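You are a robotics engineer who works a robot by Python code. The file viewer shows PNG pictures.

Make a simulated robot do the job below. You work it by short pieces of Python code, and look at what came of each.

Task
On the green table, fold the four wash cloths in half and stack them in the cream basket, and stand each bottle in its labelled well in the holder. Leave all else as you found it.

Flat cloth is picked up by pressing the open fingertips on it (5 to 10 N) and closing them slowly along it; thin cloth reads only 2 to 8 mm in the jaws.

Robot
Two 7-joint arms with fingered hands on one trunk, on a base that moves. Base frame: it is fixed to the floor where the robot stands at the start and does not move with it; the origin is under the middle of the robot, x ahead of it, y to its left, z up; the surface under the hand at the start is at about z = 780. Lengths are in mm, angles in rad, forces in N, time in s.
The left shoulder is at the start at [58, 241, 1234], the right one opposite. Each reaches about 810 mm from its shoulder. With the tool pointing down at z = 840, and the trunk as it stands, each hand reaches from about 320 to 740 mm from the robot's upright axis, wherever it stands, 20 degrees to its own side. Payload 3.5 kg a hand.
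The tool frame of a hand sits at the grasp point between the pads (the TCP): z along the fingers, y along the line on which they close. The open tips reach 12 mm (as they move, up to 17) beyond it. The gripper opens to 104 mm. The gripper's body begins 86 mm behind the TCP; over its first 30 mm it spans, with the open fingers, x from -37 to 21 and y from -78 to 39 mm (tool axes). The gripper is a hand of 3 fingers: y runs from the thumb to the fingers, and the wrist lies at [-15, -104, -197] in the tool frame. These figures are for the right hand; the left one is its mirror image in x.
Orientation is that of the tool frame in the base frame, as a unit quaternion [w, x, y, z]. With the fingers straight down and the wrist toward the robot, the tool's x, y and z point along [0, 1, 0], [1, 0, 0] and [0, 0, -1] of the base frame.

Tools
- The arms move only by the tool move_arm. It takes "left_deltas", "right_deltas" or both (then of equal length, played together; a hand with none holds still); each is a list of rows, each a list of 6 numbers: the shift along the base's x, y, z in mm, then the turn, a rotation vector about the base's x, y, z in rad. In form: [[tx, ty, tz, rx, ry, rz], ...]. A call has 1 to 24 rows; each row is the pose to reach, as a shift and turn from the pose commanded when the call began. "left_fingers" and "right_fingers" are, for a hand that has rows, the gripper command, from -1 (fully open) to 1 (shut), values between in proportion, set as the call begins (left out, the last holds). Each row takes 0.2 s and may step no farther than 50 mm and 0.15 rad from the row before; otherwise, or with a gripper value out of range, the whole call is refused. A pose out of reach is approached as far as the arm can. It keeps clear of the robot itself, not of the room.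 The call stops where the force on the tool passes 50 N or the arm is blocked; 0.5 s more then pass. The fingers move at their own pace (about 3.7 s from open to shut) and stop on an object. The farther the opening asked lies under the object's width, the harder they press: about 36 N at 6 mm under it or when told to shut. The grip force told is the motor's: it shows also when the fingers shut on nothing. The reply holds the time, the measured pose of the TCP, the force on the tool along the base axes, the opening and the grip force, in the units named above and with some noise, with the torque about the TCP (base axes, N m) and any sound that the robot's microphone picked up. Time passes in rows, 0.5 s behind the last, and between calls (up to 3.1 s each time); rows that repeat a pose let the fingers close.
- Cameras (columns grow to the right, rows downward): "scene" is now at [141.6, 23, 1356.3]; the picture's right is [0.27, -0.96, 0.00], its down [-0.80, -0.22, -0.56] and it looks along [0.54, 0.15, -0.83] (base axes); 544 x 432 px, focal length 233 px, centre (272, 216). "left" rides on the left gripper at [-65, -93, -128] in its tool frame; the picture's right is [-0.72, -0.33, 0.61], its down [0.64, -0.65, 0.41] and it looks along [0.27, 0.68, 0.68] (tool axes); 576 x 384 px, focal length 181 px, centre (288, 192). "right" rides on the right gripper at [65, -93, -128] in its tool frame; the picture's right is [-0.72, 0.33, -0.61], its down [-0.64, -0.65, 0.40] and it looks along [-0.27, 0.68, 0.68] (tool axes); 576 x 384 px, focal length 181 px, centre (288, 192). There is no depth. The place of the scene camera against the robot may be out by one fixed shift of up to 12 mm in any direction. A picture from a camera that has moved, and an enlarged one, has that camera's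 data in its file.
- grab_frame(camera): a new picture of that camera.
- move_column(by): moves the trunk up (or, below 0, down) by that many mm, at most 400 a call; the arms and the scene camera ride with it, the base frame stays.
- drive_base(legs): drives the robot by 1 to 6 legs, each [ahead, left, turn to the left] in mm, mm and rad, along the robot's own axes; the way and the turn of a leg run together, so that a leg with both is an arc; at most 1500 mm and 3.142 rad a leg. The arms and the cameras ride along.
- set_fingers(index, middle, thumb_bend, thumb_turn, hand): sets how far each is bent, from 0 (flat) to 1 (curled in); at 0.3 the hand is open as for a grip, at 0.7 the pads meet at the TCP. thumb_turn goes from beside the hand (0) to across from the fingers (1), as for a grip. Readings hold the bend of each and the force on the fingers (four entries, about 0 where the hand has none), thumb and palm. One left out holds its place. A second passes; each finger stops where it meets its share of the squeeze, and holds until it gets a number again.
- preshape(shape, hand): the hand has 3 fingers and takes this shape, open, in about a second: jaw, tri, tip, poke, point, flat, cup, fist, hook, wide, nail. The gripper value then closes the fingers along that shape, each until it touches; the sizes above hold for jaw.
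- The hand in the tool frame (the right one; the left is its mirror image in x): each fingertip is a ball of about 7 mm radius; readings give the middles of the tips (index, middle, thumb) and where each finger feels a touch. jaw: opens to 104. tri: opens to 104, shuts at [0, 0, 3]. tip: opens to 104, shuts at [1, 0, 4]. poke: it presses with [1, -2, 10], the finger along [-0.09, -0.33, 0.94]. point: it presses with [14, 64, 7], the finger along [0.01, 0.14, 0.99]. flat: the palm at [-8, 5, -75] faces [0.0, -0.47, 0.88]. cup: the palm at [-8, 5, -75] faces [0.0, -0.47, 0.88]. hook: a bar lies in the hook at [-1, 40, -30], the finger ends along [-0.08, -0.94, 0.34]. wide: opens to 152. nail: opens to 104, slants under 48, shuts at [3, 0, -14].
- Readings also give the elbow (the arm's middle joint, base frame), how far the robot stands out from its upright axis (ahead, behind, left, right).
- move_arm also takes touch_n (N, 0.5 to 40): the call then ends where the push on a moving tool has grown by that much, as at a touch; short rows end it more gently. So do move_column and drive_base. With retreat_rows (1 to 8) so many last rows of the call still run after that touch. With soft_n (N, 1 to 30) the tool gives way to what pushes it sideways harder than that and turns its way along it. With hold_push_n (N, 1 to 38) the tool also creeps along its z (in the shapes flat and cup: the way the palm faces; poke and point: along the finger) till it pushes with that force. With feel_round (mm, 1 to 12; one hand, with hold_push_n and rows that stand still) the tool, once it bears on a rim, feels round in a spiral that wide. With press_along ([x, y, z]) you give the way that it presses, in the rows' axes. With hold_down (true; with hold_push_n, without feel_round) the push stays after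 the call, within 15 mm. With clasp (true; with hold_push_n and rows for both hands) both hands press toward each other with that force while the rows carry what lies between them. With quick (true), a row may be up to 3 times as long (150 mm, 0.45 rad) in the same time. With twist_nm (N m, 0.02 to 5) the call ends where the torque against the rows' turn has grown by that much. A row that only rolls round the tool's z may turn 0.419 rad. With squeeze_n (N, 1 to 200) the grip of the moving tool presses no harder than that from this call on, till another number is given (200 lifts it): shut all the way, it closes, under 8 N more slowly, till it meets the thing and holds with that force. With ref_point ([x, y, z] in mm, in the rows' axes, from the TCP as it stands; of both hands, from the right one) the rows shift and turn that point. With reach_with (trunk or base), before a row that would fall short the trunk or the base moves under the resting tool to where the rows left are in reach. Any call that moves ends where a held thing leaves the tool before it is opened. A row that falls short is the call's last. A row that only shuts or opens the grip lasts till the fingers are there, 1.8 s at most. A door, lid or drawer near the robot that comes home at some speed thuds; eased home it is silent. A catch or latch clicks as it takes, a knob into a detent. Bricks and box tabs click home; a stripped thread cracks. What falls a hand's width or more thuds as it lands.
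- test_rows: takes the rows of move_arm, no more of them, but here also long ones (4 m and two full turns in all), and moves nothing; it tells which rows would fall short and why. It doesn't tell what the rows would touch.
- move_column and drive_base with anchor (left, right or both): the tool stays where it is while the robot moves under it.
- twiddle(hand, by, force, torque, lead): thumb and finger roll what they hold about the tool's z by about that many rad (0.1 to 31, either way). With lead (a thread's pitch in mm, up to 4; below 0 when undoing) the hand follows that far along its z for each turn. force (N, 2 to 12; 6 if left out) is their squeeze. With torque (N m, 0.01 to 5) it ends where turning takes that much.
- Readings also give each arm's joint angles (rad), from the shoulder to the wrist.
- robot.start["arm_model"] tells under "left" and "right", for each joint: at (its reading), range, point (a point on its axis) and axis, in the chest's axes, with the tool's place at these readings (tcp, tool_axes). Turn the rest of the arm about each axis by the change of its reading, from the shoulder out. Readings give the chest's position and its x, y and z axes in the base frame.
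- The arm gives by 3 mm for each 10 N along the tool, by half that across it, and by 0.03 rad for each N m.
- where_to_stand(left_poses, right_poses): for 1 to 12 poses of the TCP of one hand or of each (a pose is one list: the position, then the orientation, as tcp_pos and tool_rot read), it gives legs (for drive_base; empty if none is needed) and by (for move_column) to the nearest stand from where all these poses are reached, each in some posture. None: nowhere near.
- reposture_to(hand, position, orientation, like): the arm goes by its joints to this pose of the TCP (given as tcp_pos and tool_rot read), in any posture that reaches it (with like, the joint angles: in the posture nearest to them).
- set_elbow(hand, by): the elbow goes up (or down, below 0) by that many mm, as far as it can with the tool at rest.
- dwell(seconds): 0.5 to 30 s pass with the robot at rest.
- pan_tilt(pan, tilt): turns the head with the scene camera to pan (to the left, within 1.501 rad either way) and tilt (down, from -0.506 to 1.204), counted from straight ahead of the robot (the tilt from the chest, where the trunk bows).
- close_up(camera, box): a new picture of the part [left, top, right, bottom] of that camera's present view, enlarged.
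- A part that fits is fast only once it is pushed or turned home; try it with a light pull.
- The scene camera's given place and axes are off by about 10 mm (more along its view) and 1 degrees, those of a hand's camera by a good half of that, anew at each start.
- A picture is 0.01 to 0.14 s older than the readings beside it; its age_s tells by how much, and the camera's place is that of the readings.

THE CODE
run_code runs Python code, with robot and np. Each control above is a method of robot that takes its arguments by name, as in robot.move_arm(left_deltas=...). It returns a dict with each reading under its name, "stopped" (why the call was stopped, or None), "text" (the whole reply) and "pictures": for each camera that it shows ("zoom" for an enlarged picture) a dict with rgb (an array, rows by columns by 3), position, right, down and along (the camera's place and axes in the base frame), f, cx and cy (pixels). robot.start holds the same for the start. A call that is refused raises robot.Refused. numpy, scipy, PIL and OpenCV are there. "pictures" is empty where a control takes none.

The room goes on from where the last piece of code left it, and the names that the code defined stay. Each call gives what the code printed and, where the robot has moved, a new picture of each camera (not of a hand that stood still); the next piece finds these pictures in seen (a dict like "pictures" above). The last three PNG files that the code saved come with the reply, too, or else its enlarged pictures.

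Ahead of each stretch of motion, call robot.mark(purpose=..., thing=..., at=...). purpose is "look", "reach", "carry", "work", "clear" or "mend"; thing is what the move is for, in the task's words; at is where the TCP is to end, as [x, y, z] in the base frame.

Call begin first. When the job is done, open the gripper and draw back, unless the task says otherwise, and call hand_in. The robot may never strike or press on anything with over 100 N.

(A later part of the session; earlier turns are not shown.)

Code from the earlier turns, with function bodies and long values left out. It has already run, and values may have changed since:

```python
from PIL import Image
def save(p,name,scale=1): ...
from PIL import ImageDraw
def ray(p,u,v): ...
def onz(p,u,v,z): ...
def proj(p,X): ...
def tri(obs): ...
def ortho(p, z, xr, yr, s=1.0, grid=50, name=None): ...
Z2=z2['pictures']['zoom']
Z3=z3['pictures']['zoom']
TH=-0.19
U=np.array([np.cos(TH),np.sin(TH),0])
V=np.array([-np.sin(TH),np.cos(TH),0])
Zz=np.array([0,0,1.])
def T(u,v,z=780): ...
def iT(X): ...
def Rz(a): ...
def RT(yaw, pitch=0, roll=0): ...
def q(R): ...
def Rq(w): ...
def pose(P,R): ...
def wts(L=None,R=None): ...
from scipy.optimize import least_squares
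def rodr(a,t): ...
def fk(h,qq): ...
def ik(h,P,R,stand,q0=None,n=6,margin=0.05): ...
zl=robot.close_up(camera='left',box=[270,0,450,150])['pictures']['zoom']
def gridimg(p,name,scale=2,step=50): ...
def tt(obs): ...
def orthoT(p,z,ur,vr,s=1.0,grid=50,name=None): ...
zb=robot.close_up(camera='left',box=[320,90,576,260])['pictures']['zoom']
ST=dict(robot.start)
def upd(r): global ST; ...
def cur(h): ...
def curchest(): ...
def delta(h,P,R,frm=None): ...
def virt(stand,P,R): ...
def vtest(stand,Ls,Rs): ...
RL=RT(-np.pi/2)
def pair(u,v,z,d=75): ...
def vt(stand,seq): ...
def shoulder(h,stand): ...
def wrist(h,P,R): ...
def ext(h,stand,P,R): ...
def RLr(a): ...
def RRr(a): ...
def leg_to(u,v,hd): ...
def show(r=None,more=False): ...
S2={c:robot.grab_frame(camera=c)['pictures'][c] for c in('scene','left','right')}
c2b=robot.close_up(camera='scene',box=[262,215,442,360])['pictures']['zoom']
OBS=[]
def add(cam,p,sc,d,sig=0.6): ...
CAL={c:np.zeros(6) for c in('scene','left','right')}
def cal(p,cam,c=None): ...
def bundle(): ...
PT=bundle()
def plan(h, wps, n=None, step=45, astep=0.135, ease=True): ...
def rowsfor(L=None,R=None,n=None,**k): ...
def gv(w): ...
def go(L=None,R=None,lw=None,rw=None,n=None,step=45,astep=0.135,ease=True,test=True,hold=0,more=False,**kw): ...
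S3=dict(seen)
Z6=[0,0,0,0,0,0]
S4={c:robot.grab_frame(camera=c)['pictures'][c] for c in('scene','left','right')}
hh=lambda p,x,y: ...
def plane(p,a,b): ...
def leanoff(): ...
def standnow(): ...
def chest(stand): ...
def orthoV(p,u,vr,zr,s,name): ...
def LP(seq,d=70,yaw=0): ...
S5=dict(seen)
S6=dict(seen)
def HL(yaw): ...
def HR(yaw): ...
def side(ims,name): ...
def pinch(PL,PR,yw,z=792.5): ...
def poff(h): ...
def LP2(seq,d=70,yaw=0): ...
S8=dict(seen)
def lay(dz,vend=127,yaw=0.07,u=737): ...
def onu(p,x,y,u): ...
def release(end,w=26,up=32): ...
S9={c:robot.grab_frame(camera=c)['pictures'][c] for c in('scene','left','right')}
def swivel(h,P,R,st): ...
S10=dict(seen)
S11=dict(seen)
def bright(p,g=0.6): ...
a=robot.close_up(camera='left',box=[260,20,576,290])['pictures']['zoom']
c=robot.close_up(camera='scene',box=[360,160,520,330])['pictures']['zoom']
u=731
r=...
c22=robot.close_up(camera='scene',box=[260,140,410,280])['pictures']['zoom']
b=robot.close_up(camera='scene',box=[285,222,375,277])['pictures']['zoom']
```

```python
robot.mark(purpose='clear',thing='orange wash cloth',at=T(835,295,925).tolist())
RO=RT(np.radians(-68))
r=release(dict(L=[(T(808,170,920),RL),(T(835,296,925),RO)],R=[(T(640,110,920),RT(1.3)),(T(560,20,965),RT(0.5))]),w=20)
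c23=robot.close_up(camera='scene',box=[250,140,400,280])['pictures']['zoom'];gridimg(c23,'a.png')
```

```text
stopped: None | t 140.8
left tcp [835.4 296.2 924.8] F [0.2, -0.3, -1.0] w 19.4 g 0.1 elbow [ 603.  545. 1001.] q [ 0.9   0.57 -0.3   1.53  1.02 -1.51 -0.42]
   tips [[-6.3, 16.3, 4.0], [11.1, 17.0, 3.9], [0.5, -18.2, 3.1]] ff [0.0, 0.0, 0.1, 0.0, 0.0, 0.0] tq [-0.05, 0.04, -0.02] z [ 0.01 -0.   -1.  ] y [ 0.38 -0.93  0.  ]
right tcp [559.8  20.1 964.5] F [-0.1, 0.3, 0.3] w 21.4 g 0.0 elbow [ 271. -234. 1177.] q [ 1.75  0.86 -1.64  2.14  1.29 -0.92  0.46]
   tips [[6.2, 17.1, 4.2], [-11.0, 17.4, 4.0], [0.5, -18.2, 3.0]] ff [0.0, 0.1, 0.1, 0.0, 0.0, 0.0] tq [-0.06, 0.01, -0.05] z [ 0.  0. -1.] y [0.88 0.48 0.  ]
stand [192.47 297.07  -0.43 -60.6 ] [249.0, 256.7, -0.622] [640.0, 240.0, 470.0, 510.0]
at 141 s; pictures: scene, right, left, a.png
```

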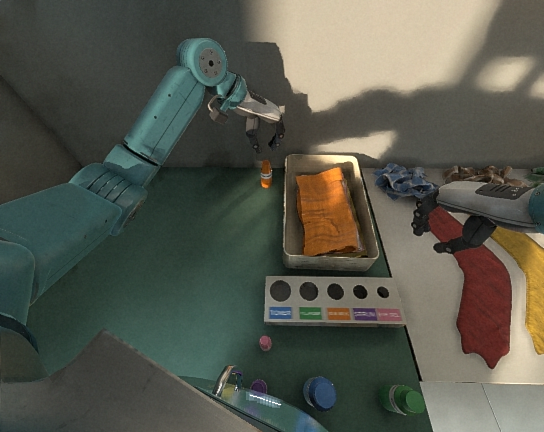

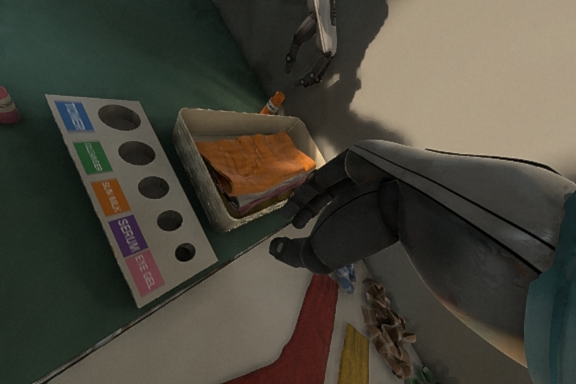

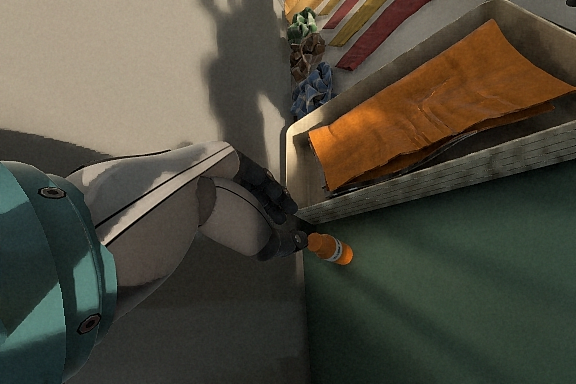

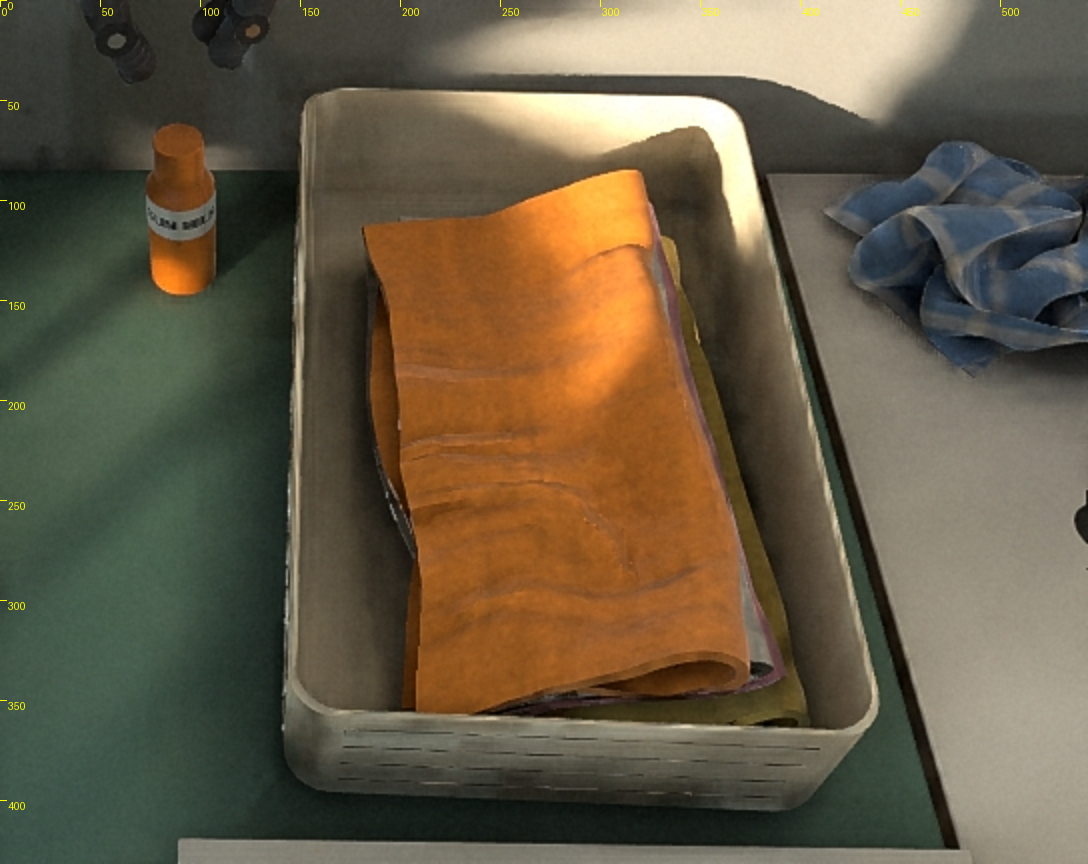

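```python
from scipy.ndimage import map_coordinates,gaussian_filter
S12=dict(seen)
zs12=robot.close_up(camera='scene',box=[255,255,415,345])['pictures']['zoom']
zr12=robot.close_up(camera='right',box=[40,85,240,315])['pictures']['zoom']
WC=np.array([iT(PT['W%d'%i])[:2] for i in range(1,6)]);WR=np.array([22.5,20,17.5,15,12.5]);WZ=818.
VIEWS=[('scene',Z2),('right',Z3),('left',zb),('left',zl),('scene',c2b),('left',S2['left']),('right',S2['right']),('left',S4['left']),('right',S5['right']),('right',S6['right']),('left',S9['left']),('right',S9['right']),('left',S10['left']),('scene',S8['scene']),('scene',S9['scene']),('scene',zs12),('right',zr12),('left',S11['left']),('left',S3['left'])]
def circ(c,r,z,n=48):
    a=np.arange(n)*2*np.pi/n;return (c[0]+r*np.cos(a))[:,None]*U+(c[1]+r*np.sin(a))[:,None]*V+Zz*z
def well_edges(p,c,r,z,tol=4.0):
    im=gaussian_filter(np.asarray(p['rgb'],float).mean(2),0.6);H,W=im.shape
    if ((T(*c,z)-p['position'])@p['along'])<30: return np.zeros((0,2))
    ts=np.arange(-tol,tol+.01,0.2)
    uv=np.stack([proj(p,circ(c,r+t,z)) for t in ts],1)
    ok=(uv[...,0].min(1)>1)&(uv[...,0].max(1)<W-2)&(uv[...,1].min(1)>1)&(uv[...,1].max(1)<H-2)
    I=map_coordinates(im,[uv[...,1]-.5,uv[...,0]-.5],order=3,mode='nearest');out=[]
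    for k in np.where(ok)[0]:
        lo,hi=I[k,:5].mean(),I[k,-5:].mean()
        if hi<1.25*lo or hi-lo<14: continue
        g=np.gradient(I[k]);j=g.argmax()
        if j<3 or j>len(ts)-4: continue
        w=np.clip(g-0.5*g[j],0,None);w[np.abs(np.arange(len(g))-j)>6]=0
        out.append((uv[k]*w[:,None]).sum(0)/w.sum())
    return np.array(out).reshape(-1,2)
def onzv(p,uv,z):
    d=p['along']+np.outer((uv[:,0]-p['cx'])/p['f'],p['right'])+np.outer((uv[:,1]-p['cy'])/p['f'],p['down'])
    X=p['position']+d*((z-p['position'][2])/d[:,2])[:,None];return np.c_[X@U,X@V]
def calib(tol):
    global WC,WR,WZ
    E=[]
    for vi,(cam,p) in enumerate(VIEWS):
        for i in range(5):
            e=well_edges(cal(p,cam),WC[i],WR[i],WZ,tol)
            if len(e)>=24: E.append((vi,i,e))
    cams=['scene','left','right'];nv=len(VIEWS)
    def res(x):
        C={c:x[6*i:6*i+6] for i,c in enumerate(cams)};wc=x[18:28].reshape(5,2);wr=x[28:33];z=x[33];dv=x[34:].reshape(nv,3);out=[]
        G=[cal(p,cam,C[cam]) for cam,p in VIEWS]
        for g,d in zip(G,dv): g['position']=g['position']+d
        for vi,i,e in E: out.append((np.linalg.norm(onzv(G[vi],e,z)-wc[i],axis=1)-wr[i])/0.8)
        for c in cams:
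            k=1 if c=='scene' else .6
            out+=[C[c][:3]/(0.012*k),C[c][3:]/(8*k)]
        out.append(dv.ravel()/0.6)
        return np.concatenate(out)
    s=least_squares(res,np.r_[np.concatenate([CAL[c] for c in cams]),WC.ravel(),WR,WZ,np.zeros(3*nv)],loss='soft_l1',x_scale='jac',max_nfev=30)
    for i,c in enumerate(cams): CAL[c]=s.x[6*i:6*i+6];print(c,np.degrees(CAL[c][:3]),CAL[c][3:])
    WC=s.x[18:28].reshape(5,2);WR=s.x[28:33];WZ=s.x[33];print(WC.round(1).tolist(),WR,WZ)
    print([(vi,sum(1 for e in E if e[0]==vi),s.x[34+3*vi:37+3*vi].round(1).tolist()) for vi in range(nv)])
CAL0={c:v.copy() for c,v in CAL.items()}
calib(7);calib(3.5)
```

```text
scene [-0.14 -0.4   0.28] [-2.45 -9.04  8.47]
left [-0.25  0.   -0.04] [-1.99  0.75 -5.85]
right [0.14 0.13 0.42] [-0.45 -0.43  4.24]
[[517.2, 259.0], [517.4, 201.2], [517.5, 147.3], [517.6, 97.5], [517.8, 51.5]] [21.71 19.24 16.75 14.2  11.74] 820.6733975328394
[(0, 5, [1.4, -0.9, -0.0]), (1, 5, [-0.1, -0.2, -0.3]), (2, 4, [0.2, -0.2, -0.6]), (3, 4, [0.1, -0.2, -0.6]), (4, 5, [0.2, 0.3, -0.5]), (5, 4, [0.1, 0.1, -0.6]), (6, 4, [-0.5, -0.5, -0.1]), (7, 5, [0.3, 0.2, 0.5]), (8, 3, [-0.2, 0.2, 0.2]), (9, 3, [-0.2, 0.5, 0.1]), (10, 5, [-0.2, 0.3, 0.5]), (11, 3, [-0.3, -0.1, 0.0]), (12, 3, [-0.0, -0.2, 0.2]), (13, 5, [-0.1, -0.4, 0.5]), (14, 5, [-0.0, 0.3, 0.3]), (15, 5, [-0.4, 1.1, -0.3]), (16, 5, [-0.1, -0.0, 0.0]), (17, 5, [0.1, -0.1, 0.2]), (18, 5, [0.4, 0.0, 0.3])]
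scene [-0.14 -0.4   0.28] [-2.47 -9.1   8.47]
left [-0.25  0.02 -0.04] [-2.02  0.7  -5.76]
right [0.16 0.15 0.41] [-0.57 -0.39  4.21]
[[517.2, 259.0], [517.4, 201.1], [517.5, 147.3], [517.7, 97.4], [517.8, 51.4]] [21.7  19.23 16.76 14.2  11.73] 820.6971787136789
[(0, 5, [1.4, -0.9, 0.0]), (1, 5, [-0.2, -0.2, -0.3]), (2, 4, [0.2, -0.2, -0.6]), (3, 4, [0.2, -0.2, -0.7]), (4, 5, [0.2, 0.3, -0.5]), (5, 4, [0.1, 0.1, -0.6]), (6, 4, [-0.5, -0.5, -0.0]), (7, 5, [0.3, 0.1, 0.4]), (8, 3, [-0.2, 0.3, 0.2]), (9, 3, [-0.2, 0.5, 0.0]), (10, 5, [-0.2, 0.3, 0.4]), (11, 3, [-0.3, -0.1, -0.0]), (12, 3, [0.0, -0.2, 0.1]), (13, 5, [-0.1, -0.3, 0.4]), (14, 5, [-0.0, 0.2, 0.2]), (15, 5, [-0.4, 1.1, -0.2]), (16, 5, [-0.1, -0.1, 0.1]), (17, 5, [0.1, -0.1, 0.2]), (18, 5, [0.3, 0.1, 0.4])]
at 141 s; pictures: 296_zoom.png, 297_zoom.png
```

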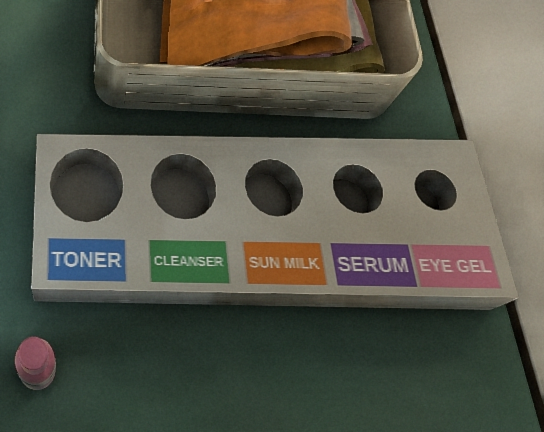

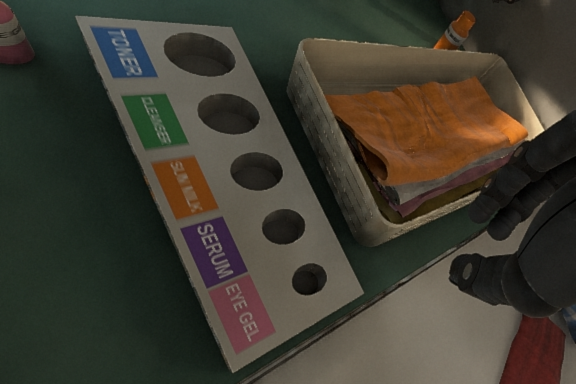

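```python
def tipsW(h):
    p,R=cur(h);return p+np.array(ST[h+'_fingertips'])@R.T
def overlay(p,cam,spheres=(),curves=(),scale=2,gam=0.7):
    g=cal(p,cam);im=Image.fromarray(bright(p,gam)['rgb']).resize((p['rgb'].shape[1]*scale,p['rgb'].shape[0]*scale),Image.BICUBIC);d=ImageDraw.Draw(im)
    for X,r in spheres:
        n=X-g['position'];n/=np.linalg.norm(n);a=np.cross(n,[0.3,0.5,0.8]);a/=np.linalg.norm(a);b=np.cross(n,a);t=np.linspace(0,2*np.pi,40)
        uv=proj(g,X+r*(np.outer(np.cos(t),a)+np.outer(np.sin(t),b)))*scale;d.line([tuple(x) for x in uv],fill=(0,255,255),width=1)
    for Cv in curves:
        uv=proj(g,np.r_[Cv,Cv[:1]])*scale;d.line([tuple(x) for x in uv],fill=(0,255,255),width=1)
    return im
sp=[(X,7) for h_ in('left','right') for X in tipsW(h_)]
a=robot.close_up(camera='left',box=[250,180,370,275])['pictures']['zoom'];zl13=a
b=robot.close_up(camera='right',box=[245,180,365,275])['pictures']['zoom']
c=robot.close_up(camera='scene',box=[225,115,315,195])['pictures']['zoom'];zs13=c
d_=robot.close_up(camera='scene',box=[400,190,490,265])['pictures']['zoom']
e=robot.close_up(camera='right',box=[245,35,345,120])['pictures']['zoom'];zr13=e
overlay(a,'left',sp).save('a.png');side([overlay(b,'right',sp,scale=1),overlay(e,'right',sp,scale=1)],'b.png');side([overlay(c,'scene',sp,scale=1),overlay(d_,'scene',sp,scale=1)],'c.png')
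```

```text
at 141 s; pictures: a.png, b.png, c.png
```

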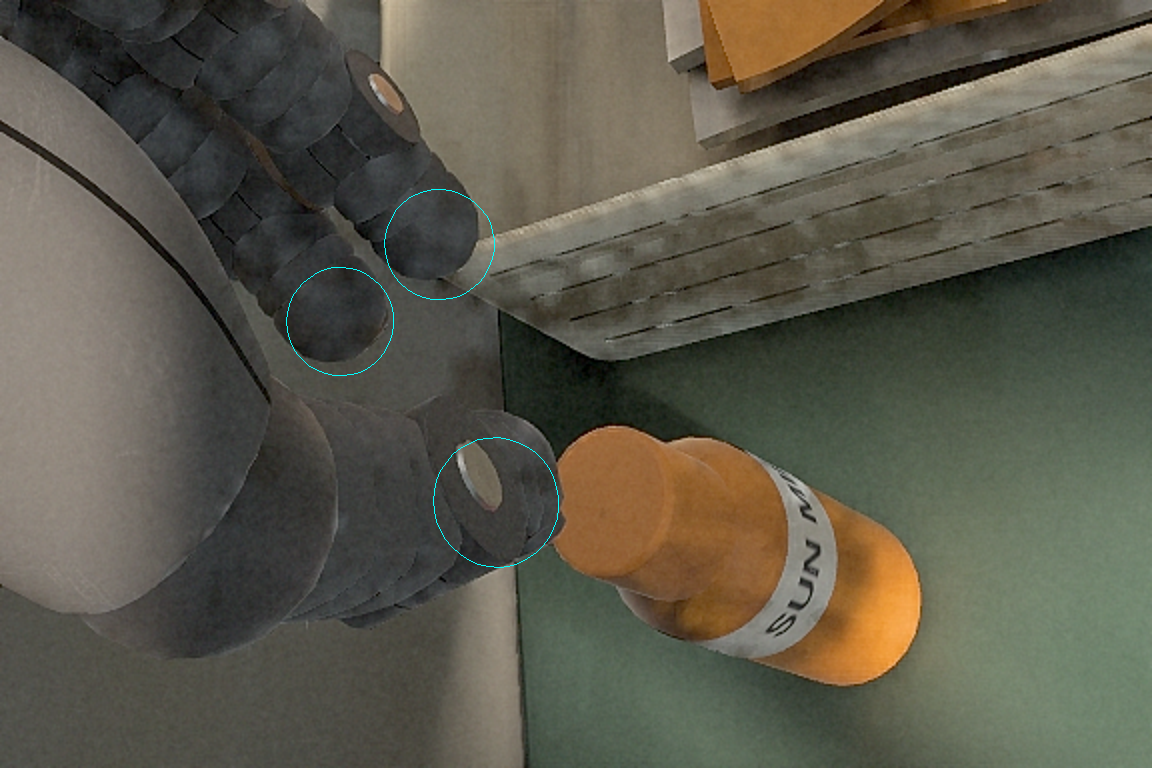

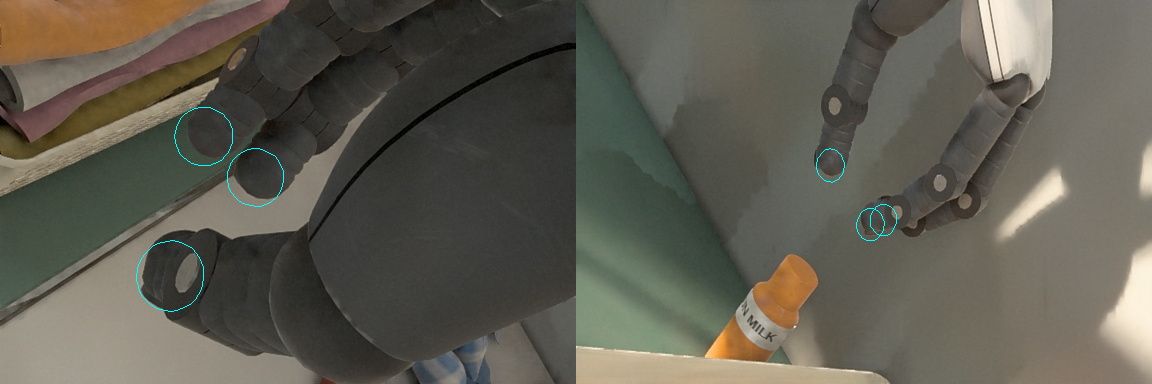

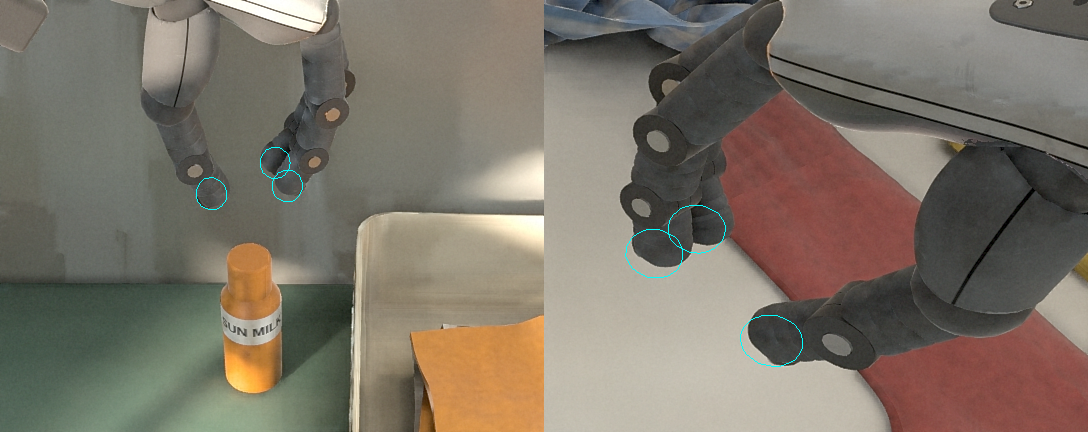

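```python
import inspect
def shiftz(dz):
    global WZ
    for cam,p in (('scene',S12['scene']),('left',S12['left']),('right',S12['right'])):
        M=np.stack([p['right'],p['down'],p['along']],1);CAL[cam][3:]+=M.T@(Zz*dz)
    WZ+=dz
shiftz(-3.7)
for n in('pink','purple','blue','green','orange'):
    X,e=tri([(cal(o[1],o[0]),o[3],o[4]) for o in OBS if o[2]==n]);print(n,iT(X).round(1),e)
print('orange now',tt([hh(cal(zl13,'left'),611,502),(cal(zs13,'scene'),249,257),(cal(zr13,'right'),800-576,273)]))
for n in('HFL','HNL','HFR','HNR','Y_FR','P_NR'):
    X,e=tri([(cal(o[1],o[0]),o[3],o[4]) for o in OBS if o[2]==n]);print(n,iT(X).round(1),e)
BOT=dict(orange=dict(c=[845,296.5],top=866.5,rc=10.8,hc=20,rb=15),blue=dict(c=[353,200],top=884,rc=14.4,hc=20,rb=20),green=dict(c=[347,73.5],top=872,rc=12.6,hc=20,rb=17.5),purple=dict(c=[356.5,296.5],top=854,rc=9,hc=16,rb=12.5),pink=dict(c=[425,287.5],top=844,rc=7.2,hc=14,rb=10))
def bcurves(b,z0=781):
    return [circ(b['c'],b['rc'],b['top']),circ(b['c'],b['rc'],b['top']-b['hc']),circ(b['c'],b['rb'],z0)]
side([overlay(zl13,'left',curves=bcurves(BOT['orange']),scale=1),overlay(zs13,'scene',curves=bcurves(BOT['orange']),scale=1)],'a.png')
cv=sum([bcurves(BOT[n]) for n in('blue','green','purple','pink')],[])
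overlay(c2b,'scene',curves=cv).save('b.png');overlay(Z2,'scene',curves=cv).save('c.png')
```

```text
pink [422.4 286.3 845.8] [1.4, 0.5, 0.7, 0.4]
purple [354.  294.7 855.5] [1.1, 0.5, 0.6]
blue [351.1 198.2 886.9] [1.2, 0.8, 0.8]
green [346.8  71.8 874.1] [0.4, 0.4]
orange [841.2 299.1 867.5] [0.6, 0.8, 0.3, 2.6, 2.3]
orange now (array([844., 299., 865.]), [0.0, 1.5, 1.5])
HFL [547.  289.9 816.8] [1.8, 1.0, 0.9, 1.1, 1.0, 0.2]
HNL [458.  289.4 817.9] [0.6, 0.7, 0.3, 0.6]
HFR [548.6  21.  816.5] [1.3, 0.4, 1.0]
HNR [459.2  21.5 817. ] [1.1, 0.6, 0.7]
Y_FR [569.9 323.2 788.3] [1.3, 1.0, 0.7, 0.3]
P_NR [598.2 330.2 789.3] [1.8, 0.6, 1.1, 0.7]
at 141 s; pictures: a.png, b.png, c.png
```

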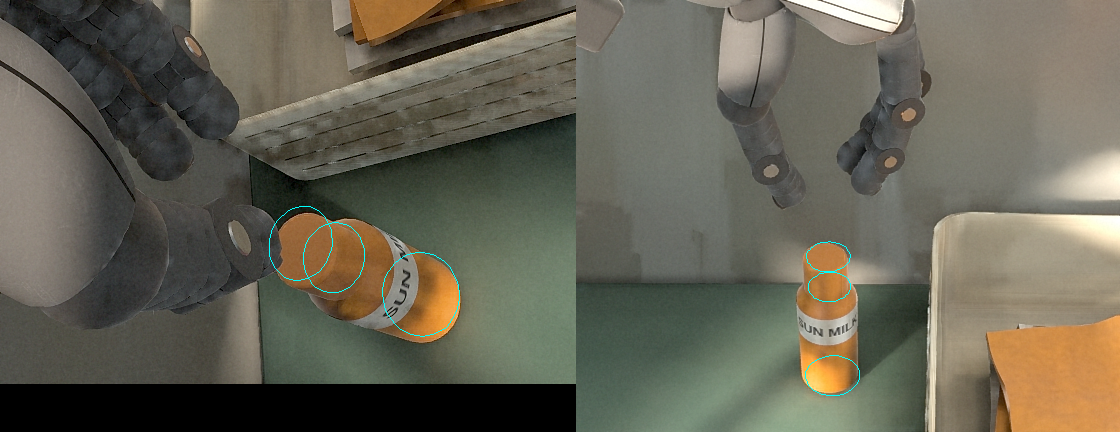

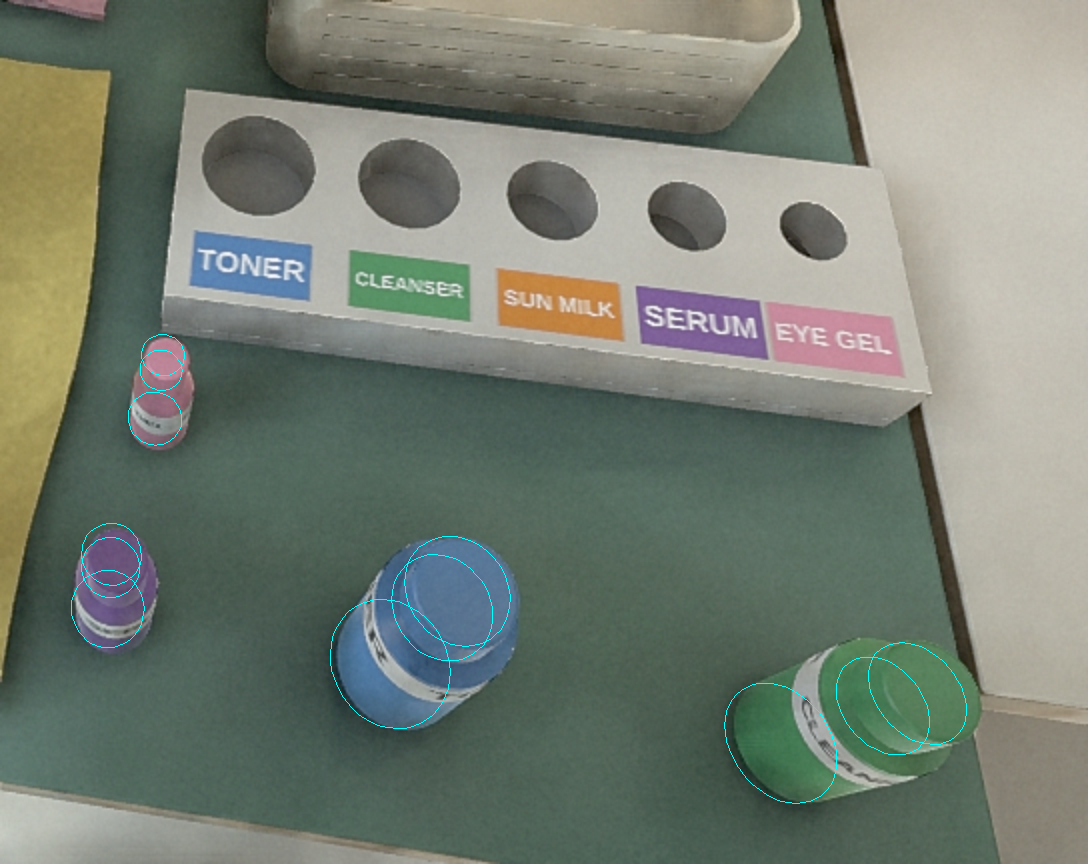

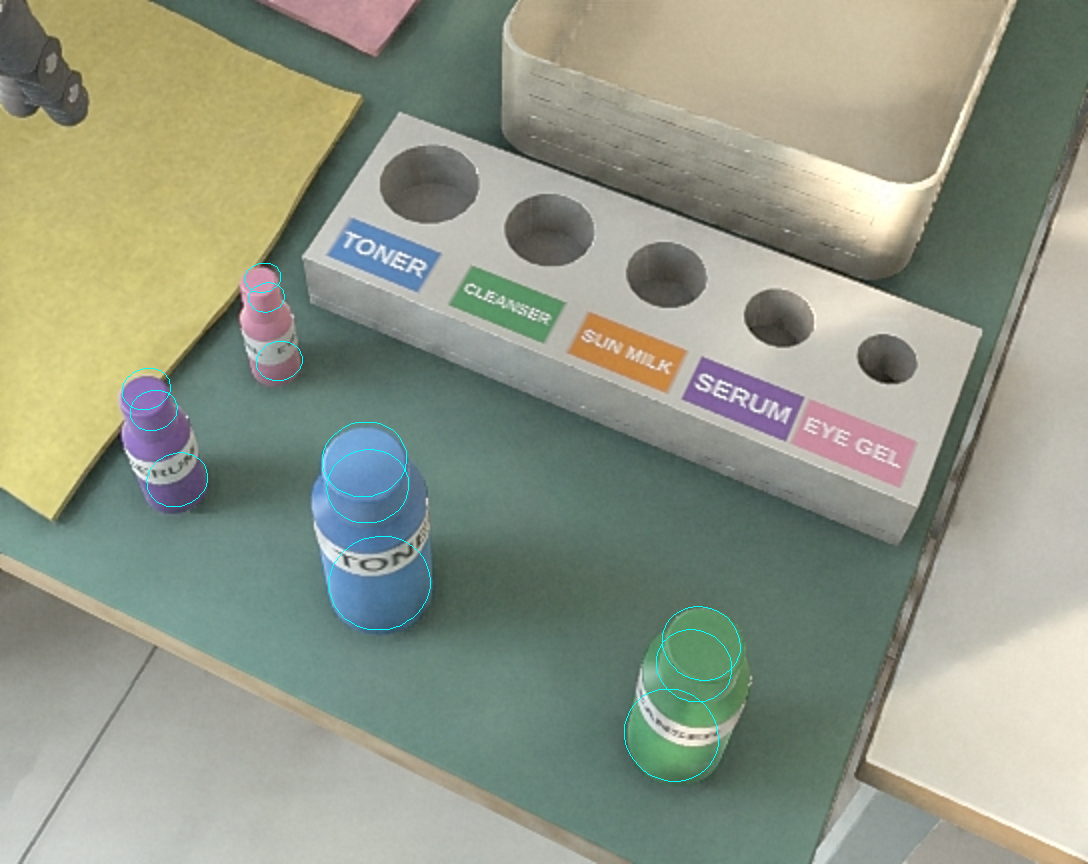

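```python
for n,(u_,v_,t_) in dict(pink=(422.4,286.3,845.5),purple=(354,294.7,855.5),blue=(351.1,198.2,886.5),green=(346.8,71.8,874),orange=(844,299,865)).items(): BOT[n]['c']=[u_,v_];BOT[n]['top']=t_
def grasp_pose(h,n,R,depth=None):
    b=BOT[n];depth=b['hc']*0.55 if depth is None else depth
    off=np.array([2.0 if h=='left' else -2.0,1.0,3.5])
    return T(*b['c'],b['top']-depth)-R@off
robot.mark(purpose='reach',thing='sun milk bottle',at=grasp_pose('left','orange',RO).tolist())
G=grasp_pose('left','orange',RO)
r=go(L=[(G+Zz*30,RO),(G,RO)],lw=44,n=8,more=True)
a=robot.close_up(camera='left',box=[240,170,390,290])['pictures']['zoom']
c=robot.close_up(camera='scene',box=[225,125,315,200])['pictures']['zoom']
side([overlay(a,'left',curves=bcurves(BOT['orange'],783),scale=1),overlay(c,'scene',curves=bcurves(BOT['orange'],783),scale=1)],'a.png')
```

```text
8 rows
stopped: None | t 142.8
left tcp [841.8 298.8 857.7] F [0.2, 0.0, -0.2] w 42.0 g 0.1 elbow [588. 544. 981.] q [ 0.81  0.55 -0.31  1.41  1.   -1.36 -0.54]
   tips [[-5.9, 29.2, 4.0], [11.4, 28.9, 4.1], [0.2, -28.8, 3.2]] ff [0.0, 0.1, 0.1, 0.0, 0.0, 0.0] tq [-0.01, 0.04, -0.03] z [-0. -0. -1.] y [ 0.37 -0.93 -0.  ]
right tcp [559.8  20.3 964.5] F [0.1, 0.2, -0.1] w 21.4 g 0.0 elbow [ 272. -234. 1177.] q [ 1.76  0.86 -1.64  2.14  1.29 -0.92  0.45]
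   tips [[6.2, 17.1, 4.2], [-11.0, 17.4, 4.0], [0.5, -18.2, 3.0]] ff [0.0, 0.1, 0.0, 0.1, 0.1, 0.1] tq [-0.03, 0.01, -0.03] z [-0. -0. -1.] y [ 0.88  0.48 -0.  ]
stand [192.4  297.04  -0.43 -60.6 ] [249.0, 256.7, -0.622] [650.0, 240.0, 460.0, 510.0]
at 143 s; pictures: scene, left, a.png
```

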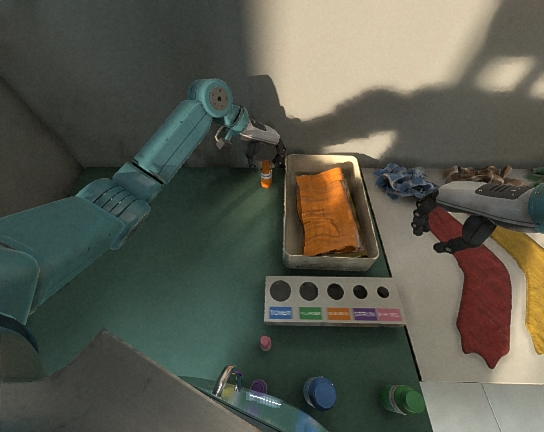

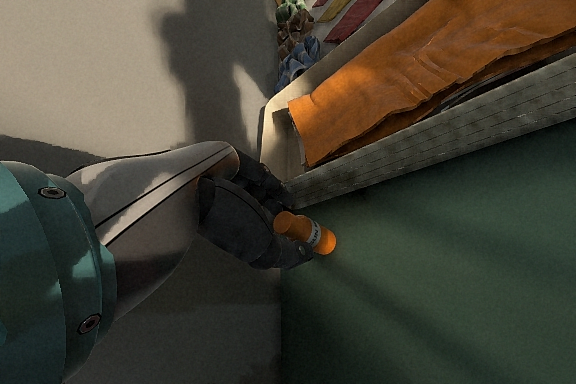

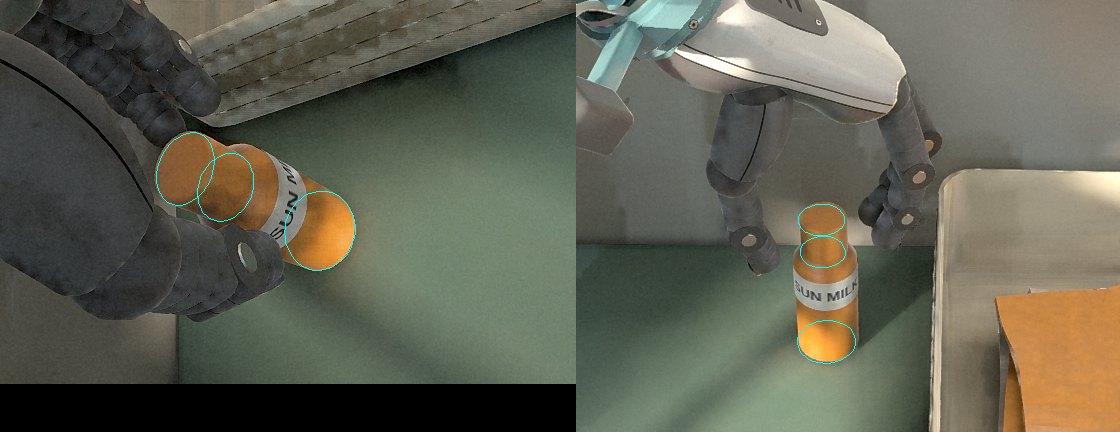

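```python
r=upd(robot.move_arm(left_deltas=[Z6],left_fingers=1,squeeze_n=12));show(r,True)
a=robot.close_up(camera='left',box=[240,170,390,290])['pictures']['zoom']
c=robot.close_up(camera='scene',box=[225,125,315,200])['pictures']['zoom']
side([overlay(a,'left',curves=bcurves(BOT['orange'],783),scale=1),overlay(c,'scene',curves=bcurves(BOT['orange'],783),scale=1)],'a.png')
for yaw in (-68,-85,-50):
    Rw=RT(np.radians(yaw))
    print(yaw,robot.test_rows(left_deltas=[delta('left',T(820,300,915),RO),delta('left',T(560,290,915),Rw),delta('left',T(517,147,905),Rw),delta('left',T(517,147,858),Rw),delta('left',T(517,147,920),Rw)])['text'][:220].replace('\n',' '))
```

```text
stopped: None | t 144.6
left tcp [841.8 298.8 858. ] F [0.1, -0.1, 0.8] w 13.8 g 9.0 elbow [588. 544. 981.] q [ 0.81  0.55 -0.31  1.41  1.   -1.36 -0.54]
   tips [[-5.3, 13.1, 3.8], [11.3, 15.2, 3.5], [0.7, -15.4, 3.0]] ff [3.9, 3.4, 0.1, 0.0, 7.4, 0.1] tq [0.03, 0.04, -0.03] z [-0. -0. -1.] y [ 0.37 -0.93 -0.  ]
right tcp [559.9  20.2 964.5] F [-0.1, 0.1, 0.0] w 21.4 g 0.0 elbow [ 272. -234. 1177.] q [ 1.76  0.86 -1.64  2.14  1.29 -0.92  0.45]
   tips [[6.2, 17.1, 4.2], [-11.0, 17.4, 4.0], [0.5, -18.2, 3.0]] ff [0.0, 0.0, 0.0, 0.0, 0.0, 0.0] tq [-0.02, -0.02, -0.04] z [-0. -0. -1.] y [ 0.88  0.48 -0.  ]
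stand [192.34 297.    -0.43 -60.6 ] [249.0, 256.7, -0.622] [640.0, 240.0, 460.0, 510.0]
-68 left hand would fall short: row 2, 3 (row 2: joint 4 at its end (1 is at the shoulder); short by 33.0 mm and 0.0 rad; another posture of the arm reaches the last pose; with reach_with the robot looks for a place from whi
-85 every row is in reach left fingertips at the last pose, as now bent (base frame): [[528.0, 35.0, 916.0], [544.0, 31.0, 916.0], [537.0, 62.0, 917.0]]
-50 left hand would fall short: row 2, 3 (row 2: joint 4 at its end (1 is at the shoulder); short by 54.0 mm and 0.07 rad; another posture of the arm reaches the last pose; with reach_with the robot looks for a place from wh
at 145 s; pictures: scene, left, a.png
```

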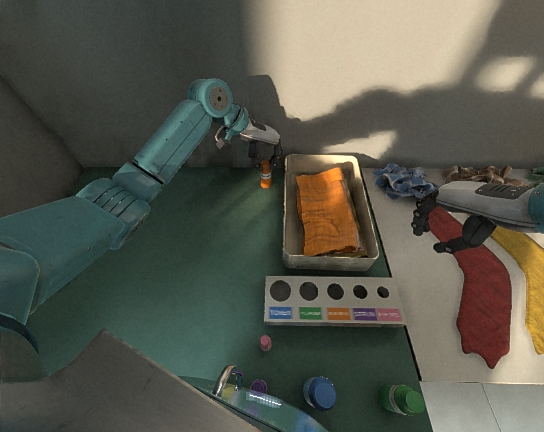

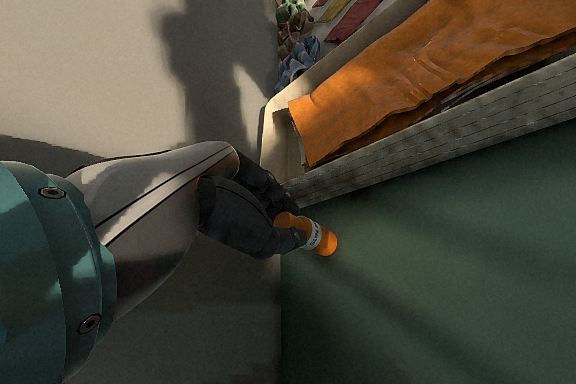

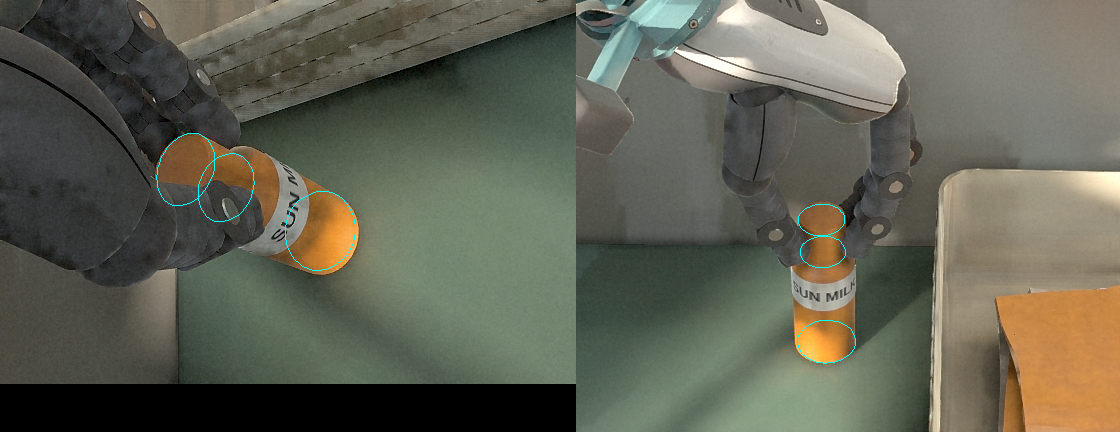

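```python
WELL=dict(blue=0,green=1,orange=2,purple=3,pink=4)
def seqfor(h,n,yp,yw_):
    Rp_,Rw=RT(yp),RT(yw_);G=grasp_pose(h,n,Rp_);W=T(*WC[WELL[n]],G[2]+3)
    return [(G+Zz*60,Rp_),(G,Rp_),(G+Zz*50,Rp_),(W+Zz*50-U*60,Rw),(W+Zz*45,Rw),(W,Rw),(W+Zz*60,Rw)]
for B in [(-60,170,0),(-30,170,0),(0,170,0)]:
    for h_,n,yp,yw_ in [('left','purple',-0.5,-0.35),('left','pink',-0.4,-0.35),('right','green',0.6,0.3),('right','blue',0.4,0.3)]:
        s=seqfor(h_,n,yp,yw_);t=vtest(B,s if h_=='left' else [(T(480,430,950),RT(-0.5))]*7,s if h_=='right' else [(T(420,-100,960),RT(0.5))]*7)['text']
        print(B,n,t[:150].split('\n')[0])
r=robot.where_to_stand(left_poses=[pose(T(250,400,850),RT(0)),pose(T(200,400,850),RT(0))],right_poses=[pose(T(250,-60,850),RT(0)),pose(T(200,-60,850),RT(0))]);print(r['text'])
x,y,hd=ST['robot x, y, heading']
for a_,l_,t_ in r['legs'] or []:
    x+=a_*np.cos(hd)-l_*np.sin(hd); y+=a_*np.sin(hd)+l_*np.cos(hd); hd+=t_
print(iT([x,y,0]),hd-TH)
side([orthoT(cal(S4['left'],'left'),0,(-1200,400),(-900,1000),0.4,grid=200),orthoT(cal(S11['right'],'right'),0,(-1200,400),(-900,1000),0.4,grid=200)],'a.png')
```

```text
(-60, 170, 0) purple every row is in reach
(-60, 170, 0) pink every row is in reach
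(-60, 170, 0) green every row is in reach
(-60, 170, 0) blue every row is in reach
(-30, 170, 0) purple every row is in reach
(-30, 170, 0) pink every row is in reach
(-30, 170, 0) green every row is in reach
(-30, 170, 0) blue every row is in reach
(0, 170, 0) purple left hand would fall short: row 1, 2, 3 (row 1: joint 4 at its end (1 is at the shoulder); short by 31.0 mm and 0.035 rad; another posture of the arm 
(0, 170, 0) pink every row is in reach
(0, 170, 0) green right hand would fall short: row 1, 2, 3 (row 1: joint 4 at its end (1 is at the shoulder); short by 26.0 mm and 0.07 rad; another posture of the arm 
(0, 170, 0) blue every row is in reach
legs: [[-75.0, -150.0, 0.0]]
by: 100.0
[ 65.13 194.29   0.  ] -0.432
at 145 s; pictures: scene, a.png
```

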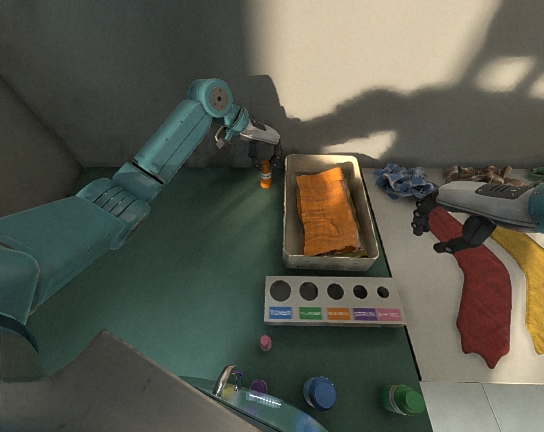

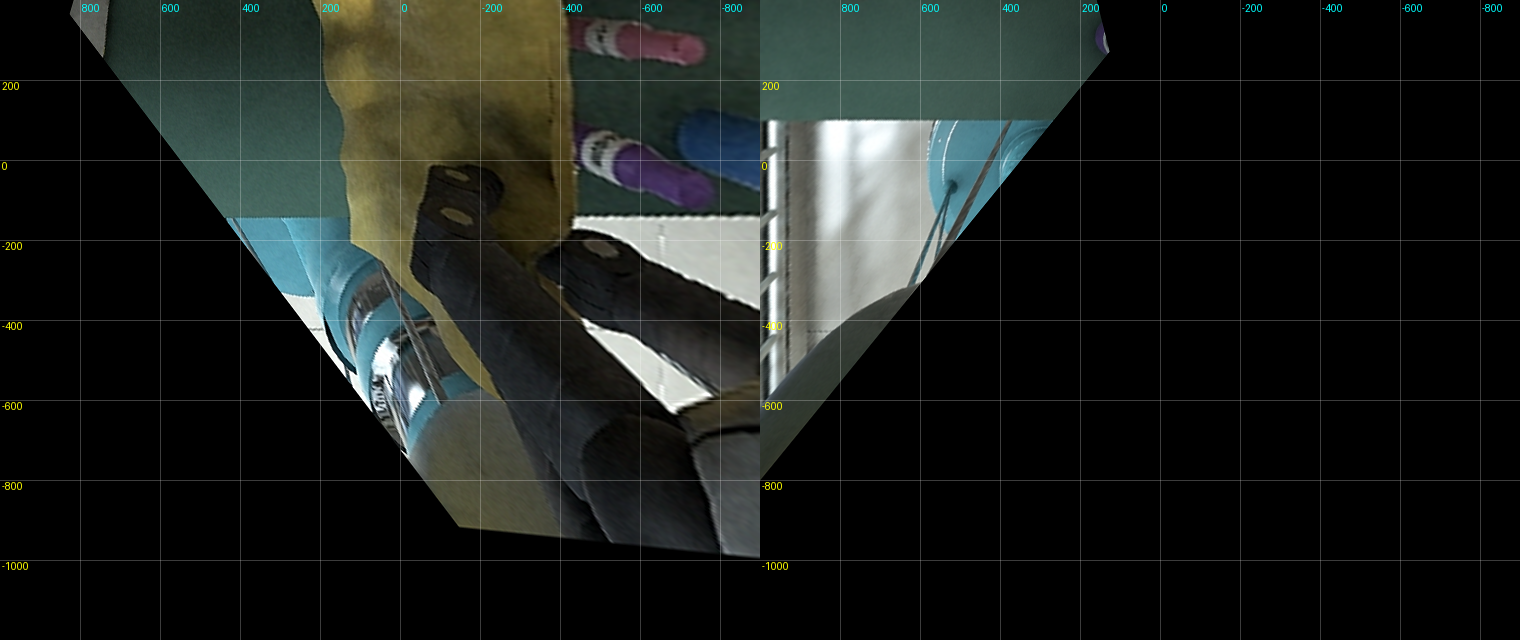

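```python
def hold_off(h,n,shift=np.zeros(3)):
    p,R=cur(h);return R.T@(T(*BOT[n]['c'],783)+shift-p)
HB=hold_off('left','orange',-cur('left')[1][:,1]*1.1);print(HB)
RW=RT(-0.4)
def place_pose(n,R,HB,z): return T(*WC[WELL[n]],z)-R@HB
robot.mark(purpose='carry',thing='sun milk bottle',at=place_pose('orange',RW,HB,787).tolist())
p,_=cur('left')
r=go(L=[(p+Zz*25,RO),(T(815,295,920),RT(-1.05))],step=20)
B=(-45,170,0)
if r and r['stopped'] is None:
    r=upd(robot.drive_base(legs=[leg_to(*B)]));show(r)
    if r['stopped'] is None:
        r=upd(robot.pan_tilt(pan=0.0,tilt=0.85))
        r=go(L=[(place_pose('orange',RW,HB,845)+V*60,RW),(place_pose('orange',RW,HB,824),RW)],R=[(T(370,20,955),RT(0.6))],rw=48,step=35,more=True)
```

```text
[ 2.26 -0.49 75.  ]
4 rows
stopped: None | t 145.9
left tcp [815.2 295.2 919.8] F [0.4, -0.4, -1.5] w 14.2 g 11.8 elbow [589. 555. 986.] q [ 0.81  0.58 -0.29  1.68  0.93 -1.5  -0.22]
right tcp [560.   20.2 964.4] F [0.1, 0.2, -0.1] w 21.4 g 0.1 elbow [ 272. -234. 1177.] q [ 1.76  0.86 -1.64  2.14  1.3  -0.92  0.45]
stand [192.49 296.97  -0.43 -60.6 ] [249.0, 256.7, -0.622] [620.0, 240.0, 470.0, 510.0]
stopped: None | t 147.9
left tcp [517.2 429.7 919.1] F [0.2, 0.3, -1.0] w 14.3 g 12.5 elbow [202. 570. 986.] q [ 0.81  0.58 -0.29  1.68  0.94 -1.5  -0.22]
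right tcp [401.   72.7 964.6] F [-0.4, -0.5, 0.4] w 21.4 g 0.1 elbow [ 246. -281. 1177.] q [ 1.75  0.86 -1.64  2.15  1.29 -0.92  0.46]
stand [-48.58 169.13   0.   -60.7 ] [-16.4, 176.7, -0.18] [620.0, 240.0, 470.0, 510.0]
10 rows
stopped: None | t 151.7
left tcp [517.4 145.1 898.4] F [0.1, 0.1, -0.4] w 15.1 g 8.4 elbow [265. 401. 990.] q [ 1.01  0.04 -0.83  1.52  0.38 -1.48  0.5 ]
   tips [[-5.3, 13.1, 3.8], [11.3, 15.2, 3.5], [-1.0, -15.0, 2.8]] ff [4.4, 3.8, 0.0, 0.1, 7.6, 0.1] tq [-0.03, 0.02, -0.03] z [ 0.  0. -1.] y [ 0.92 -0.39  0.  ]
right tcp [369.6  20.  955.1] F [-0.3, 0.1, 0.3] w 46.3 g 0.0 elbow [ 204. -316. 1168.] q [ 1.71  1.04 -1.64  2.39  1.02 -1.08  0.9 ]
   tips [[6.5, 30.5, 4.0], [-10.6, 31.2, 4.8], [0.2, -32.1, 3.2]] ff [0.0, 0.0, 0.0, 0.0, 0.0, 0.0] tq [-0.01, -0.01, -0.04] z [-0. -0. -1.] y [ 0.83  0.56 -0.  ]
stand [-49.3  168.84   0.   -60.2 ] [-16.9, 176.5, -0.18] [620.0, 240.0, 310.0, 550.0]
at 152 s; pictures: scene, right, left
```

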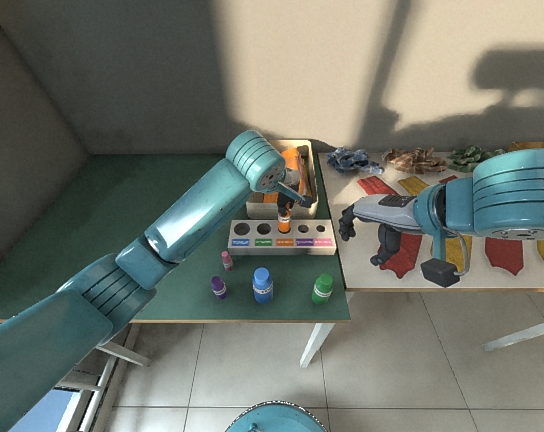

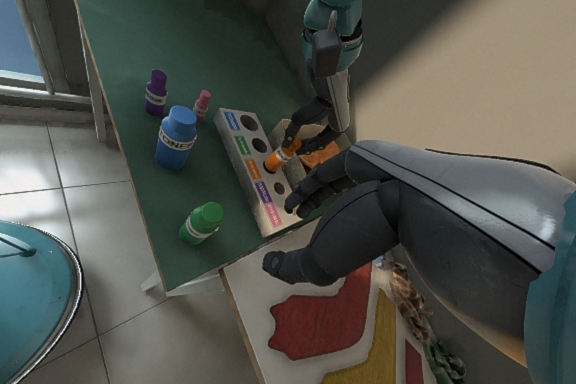

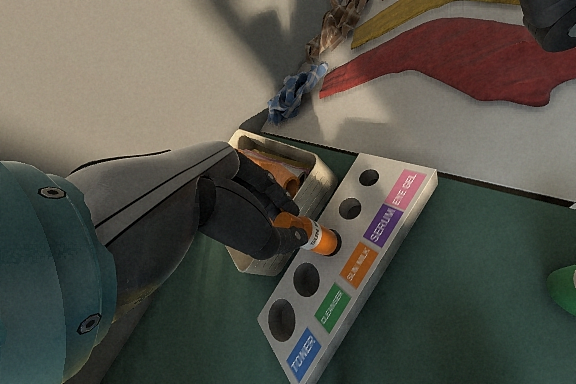

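```python
def zoomat(cam,X,w):
    p=robot.grab_frame(camera=cam)['pictures'][cam];u_,v_=proj(cal(p,cam),X);H,W=p['rgb'].shape[:2];hh_=w*H/W
    l=int(np.clip(u_-w/2,0,W-w));t=int(np.clip(v_-hh_/2,0,H-hh_))
    return robot.close_up(camera=cam,box=[l,t,int(l+w),int(t+hh_)])['pictures']['zoom']
def hovercheck(h,n,cams=('left','right','scene')):
    p,R=cur(h);b=iT(p+R@HB);i=WELL[n];print('bottom',b.round(1),'well',WC[i].round(1));ims=[]
    out={}
    for cam in cams:
        z=zoomat(cam,T(*WC[i],825),90);out[cam]=z
        cv=[circ(WC[j],WR[j],WZ) for j in range(5)]+[circ(b[:2],BOT[n]['rb'],b[2])]
        overlay(z,cam,curves=cv).save({'left':'a','right':'b','scene':'c'}[cam]+'.png')
    return out
HZ=hovercheck('left','orange')
```

```text
bottom [517.8 147.4 823.4] well [517.5 147.3]
at 152 s; pictures: a.png, b.png, c.png
```

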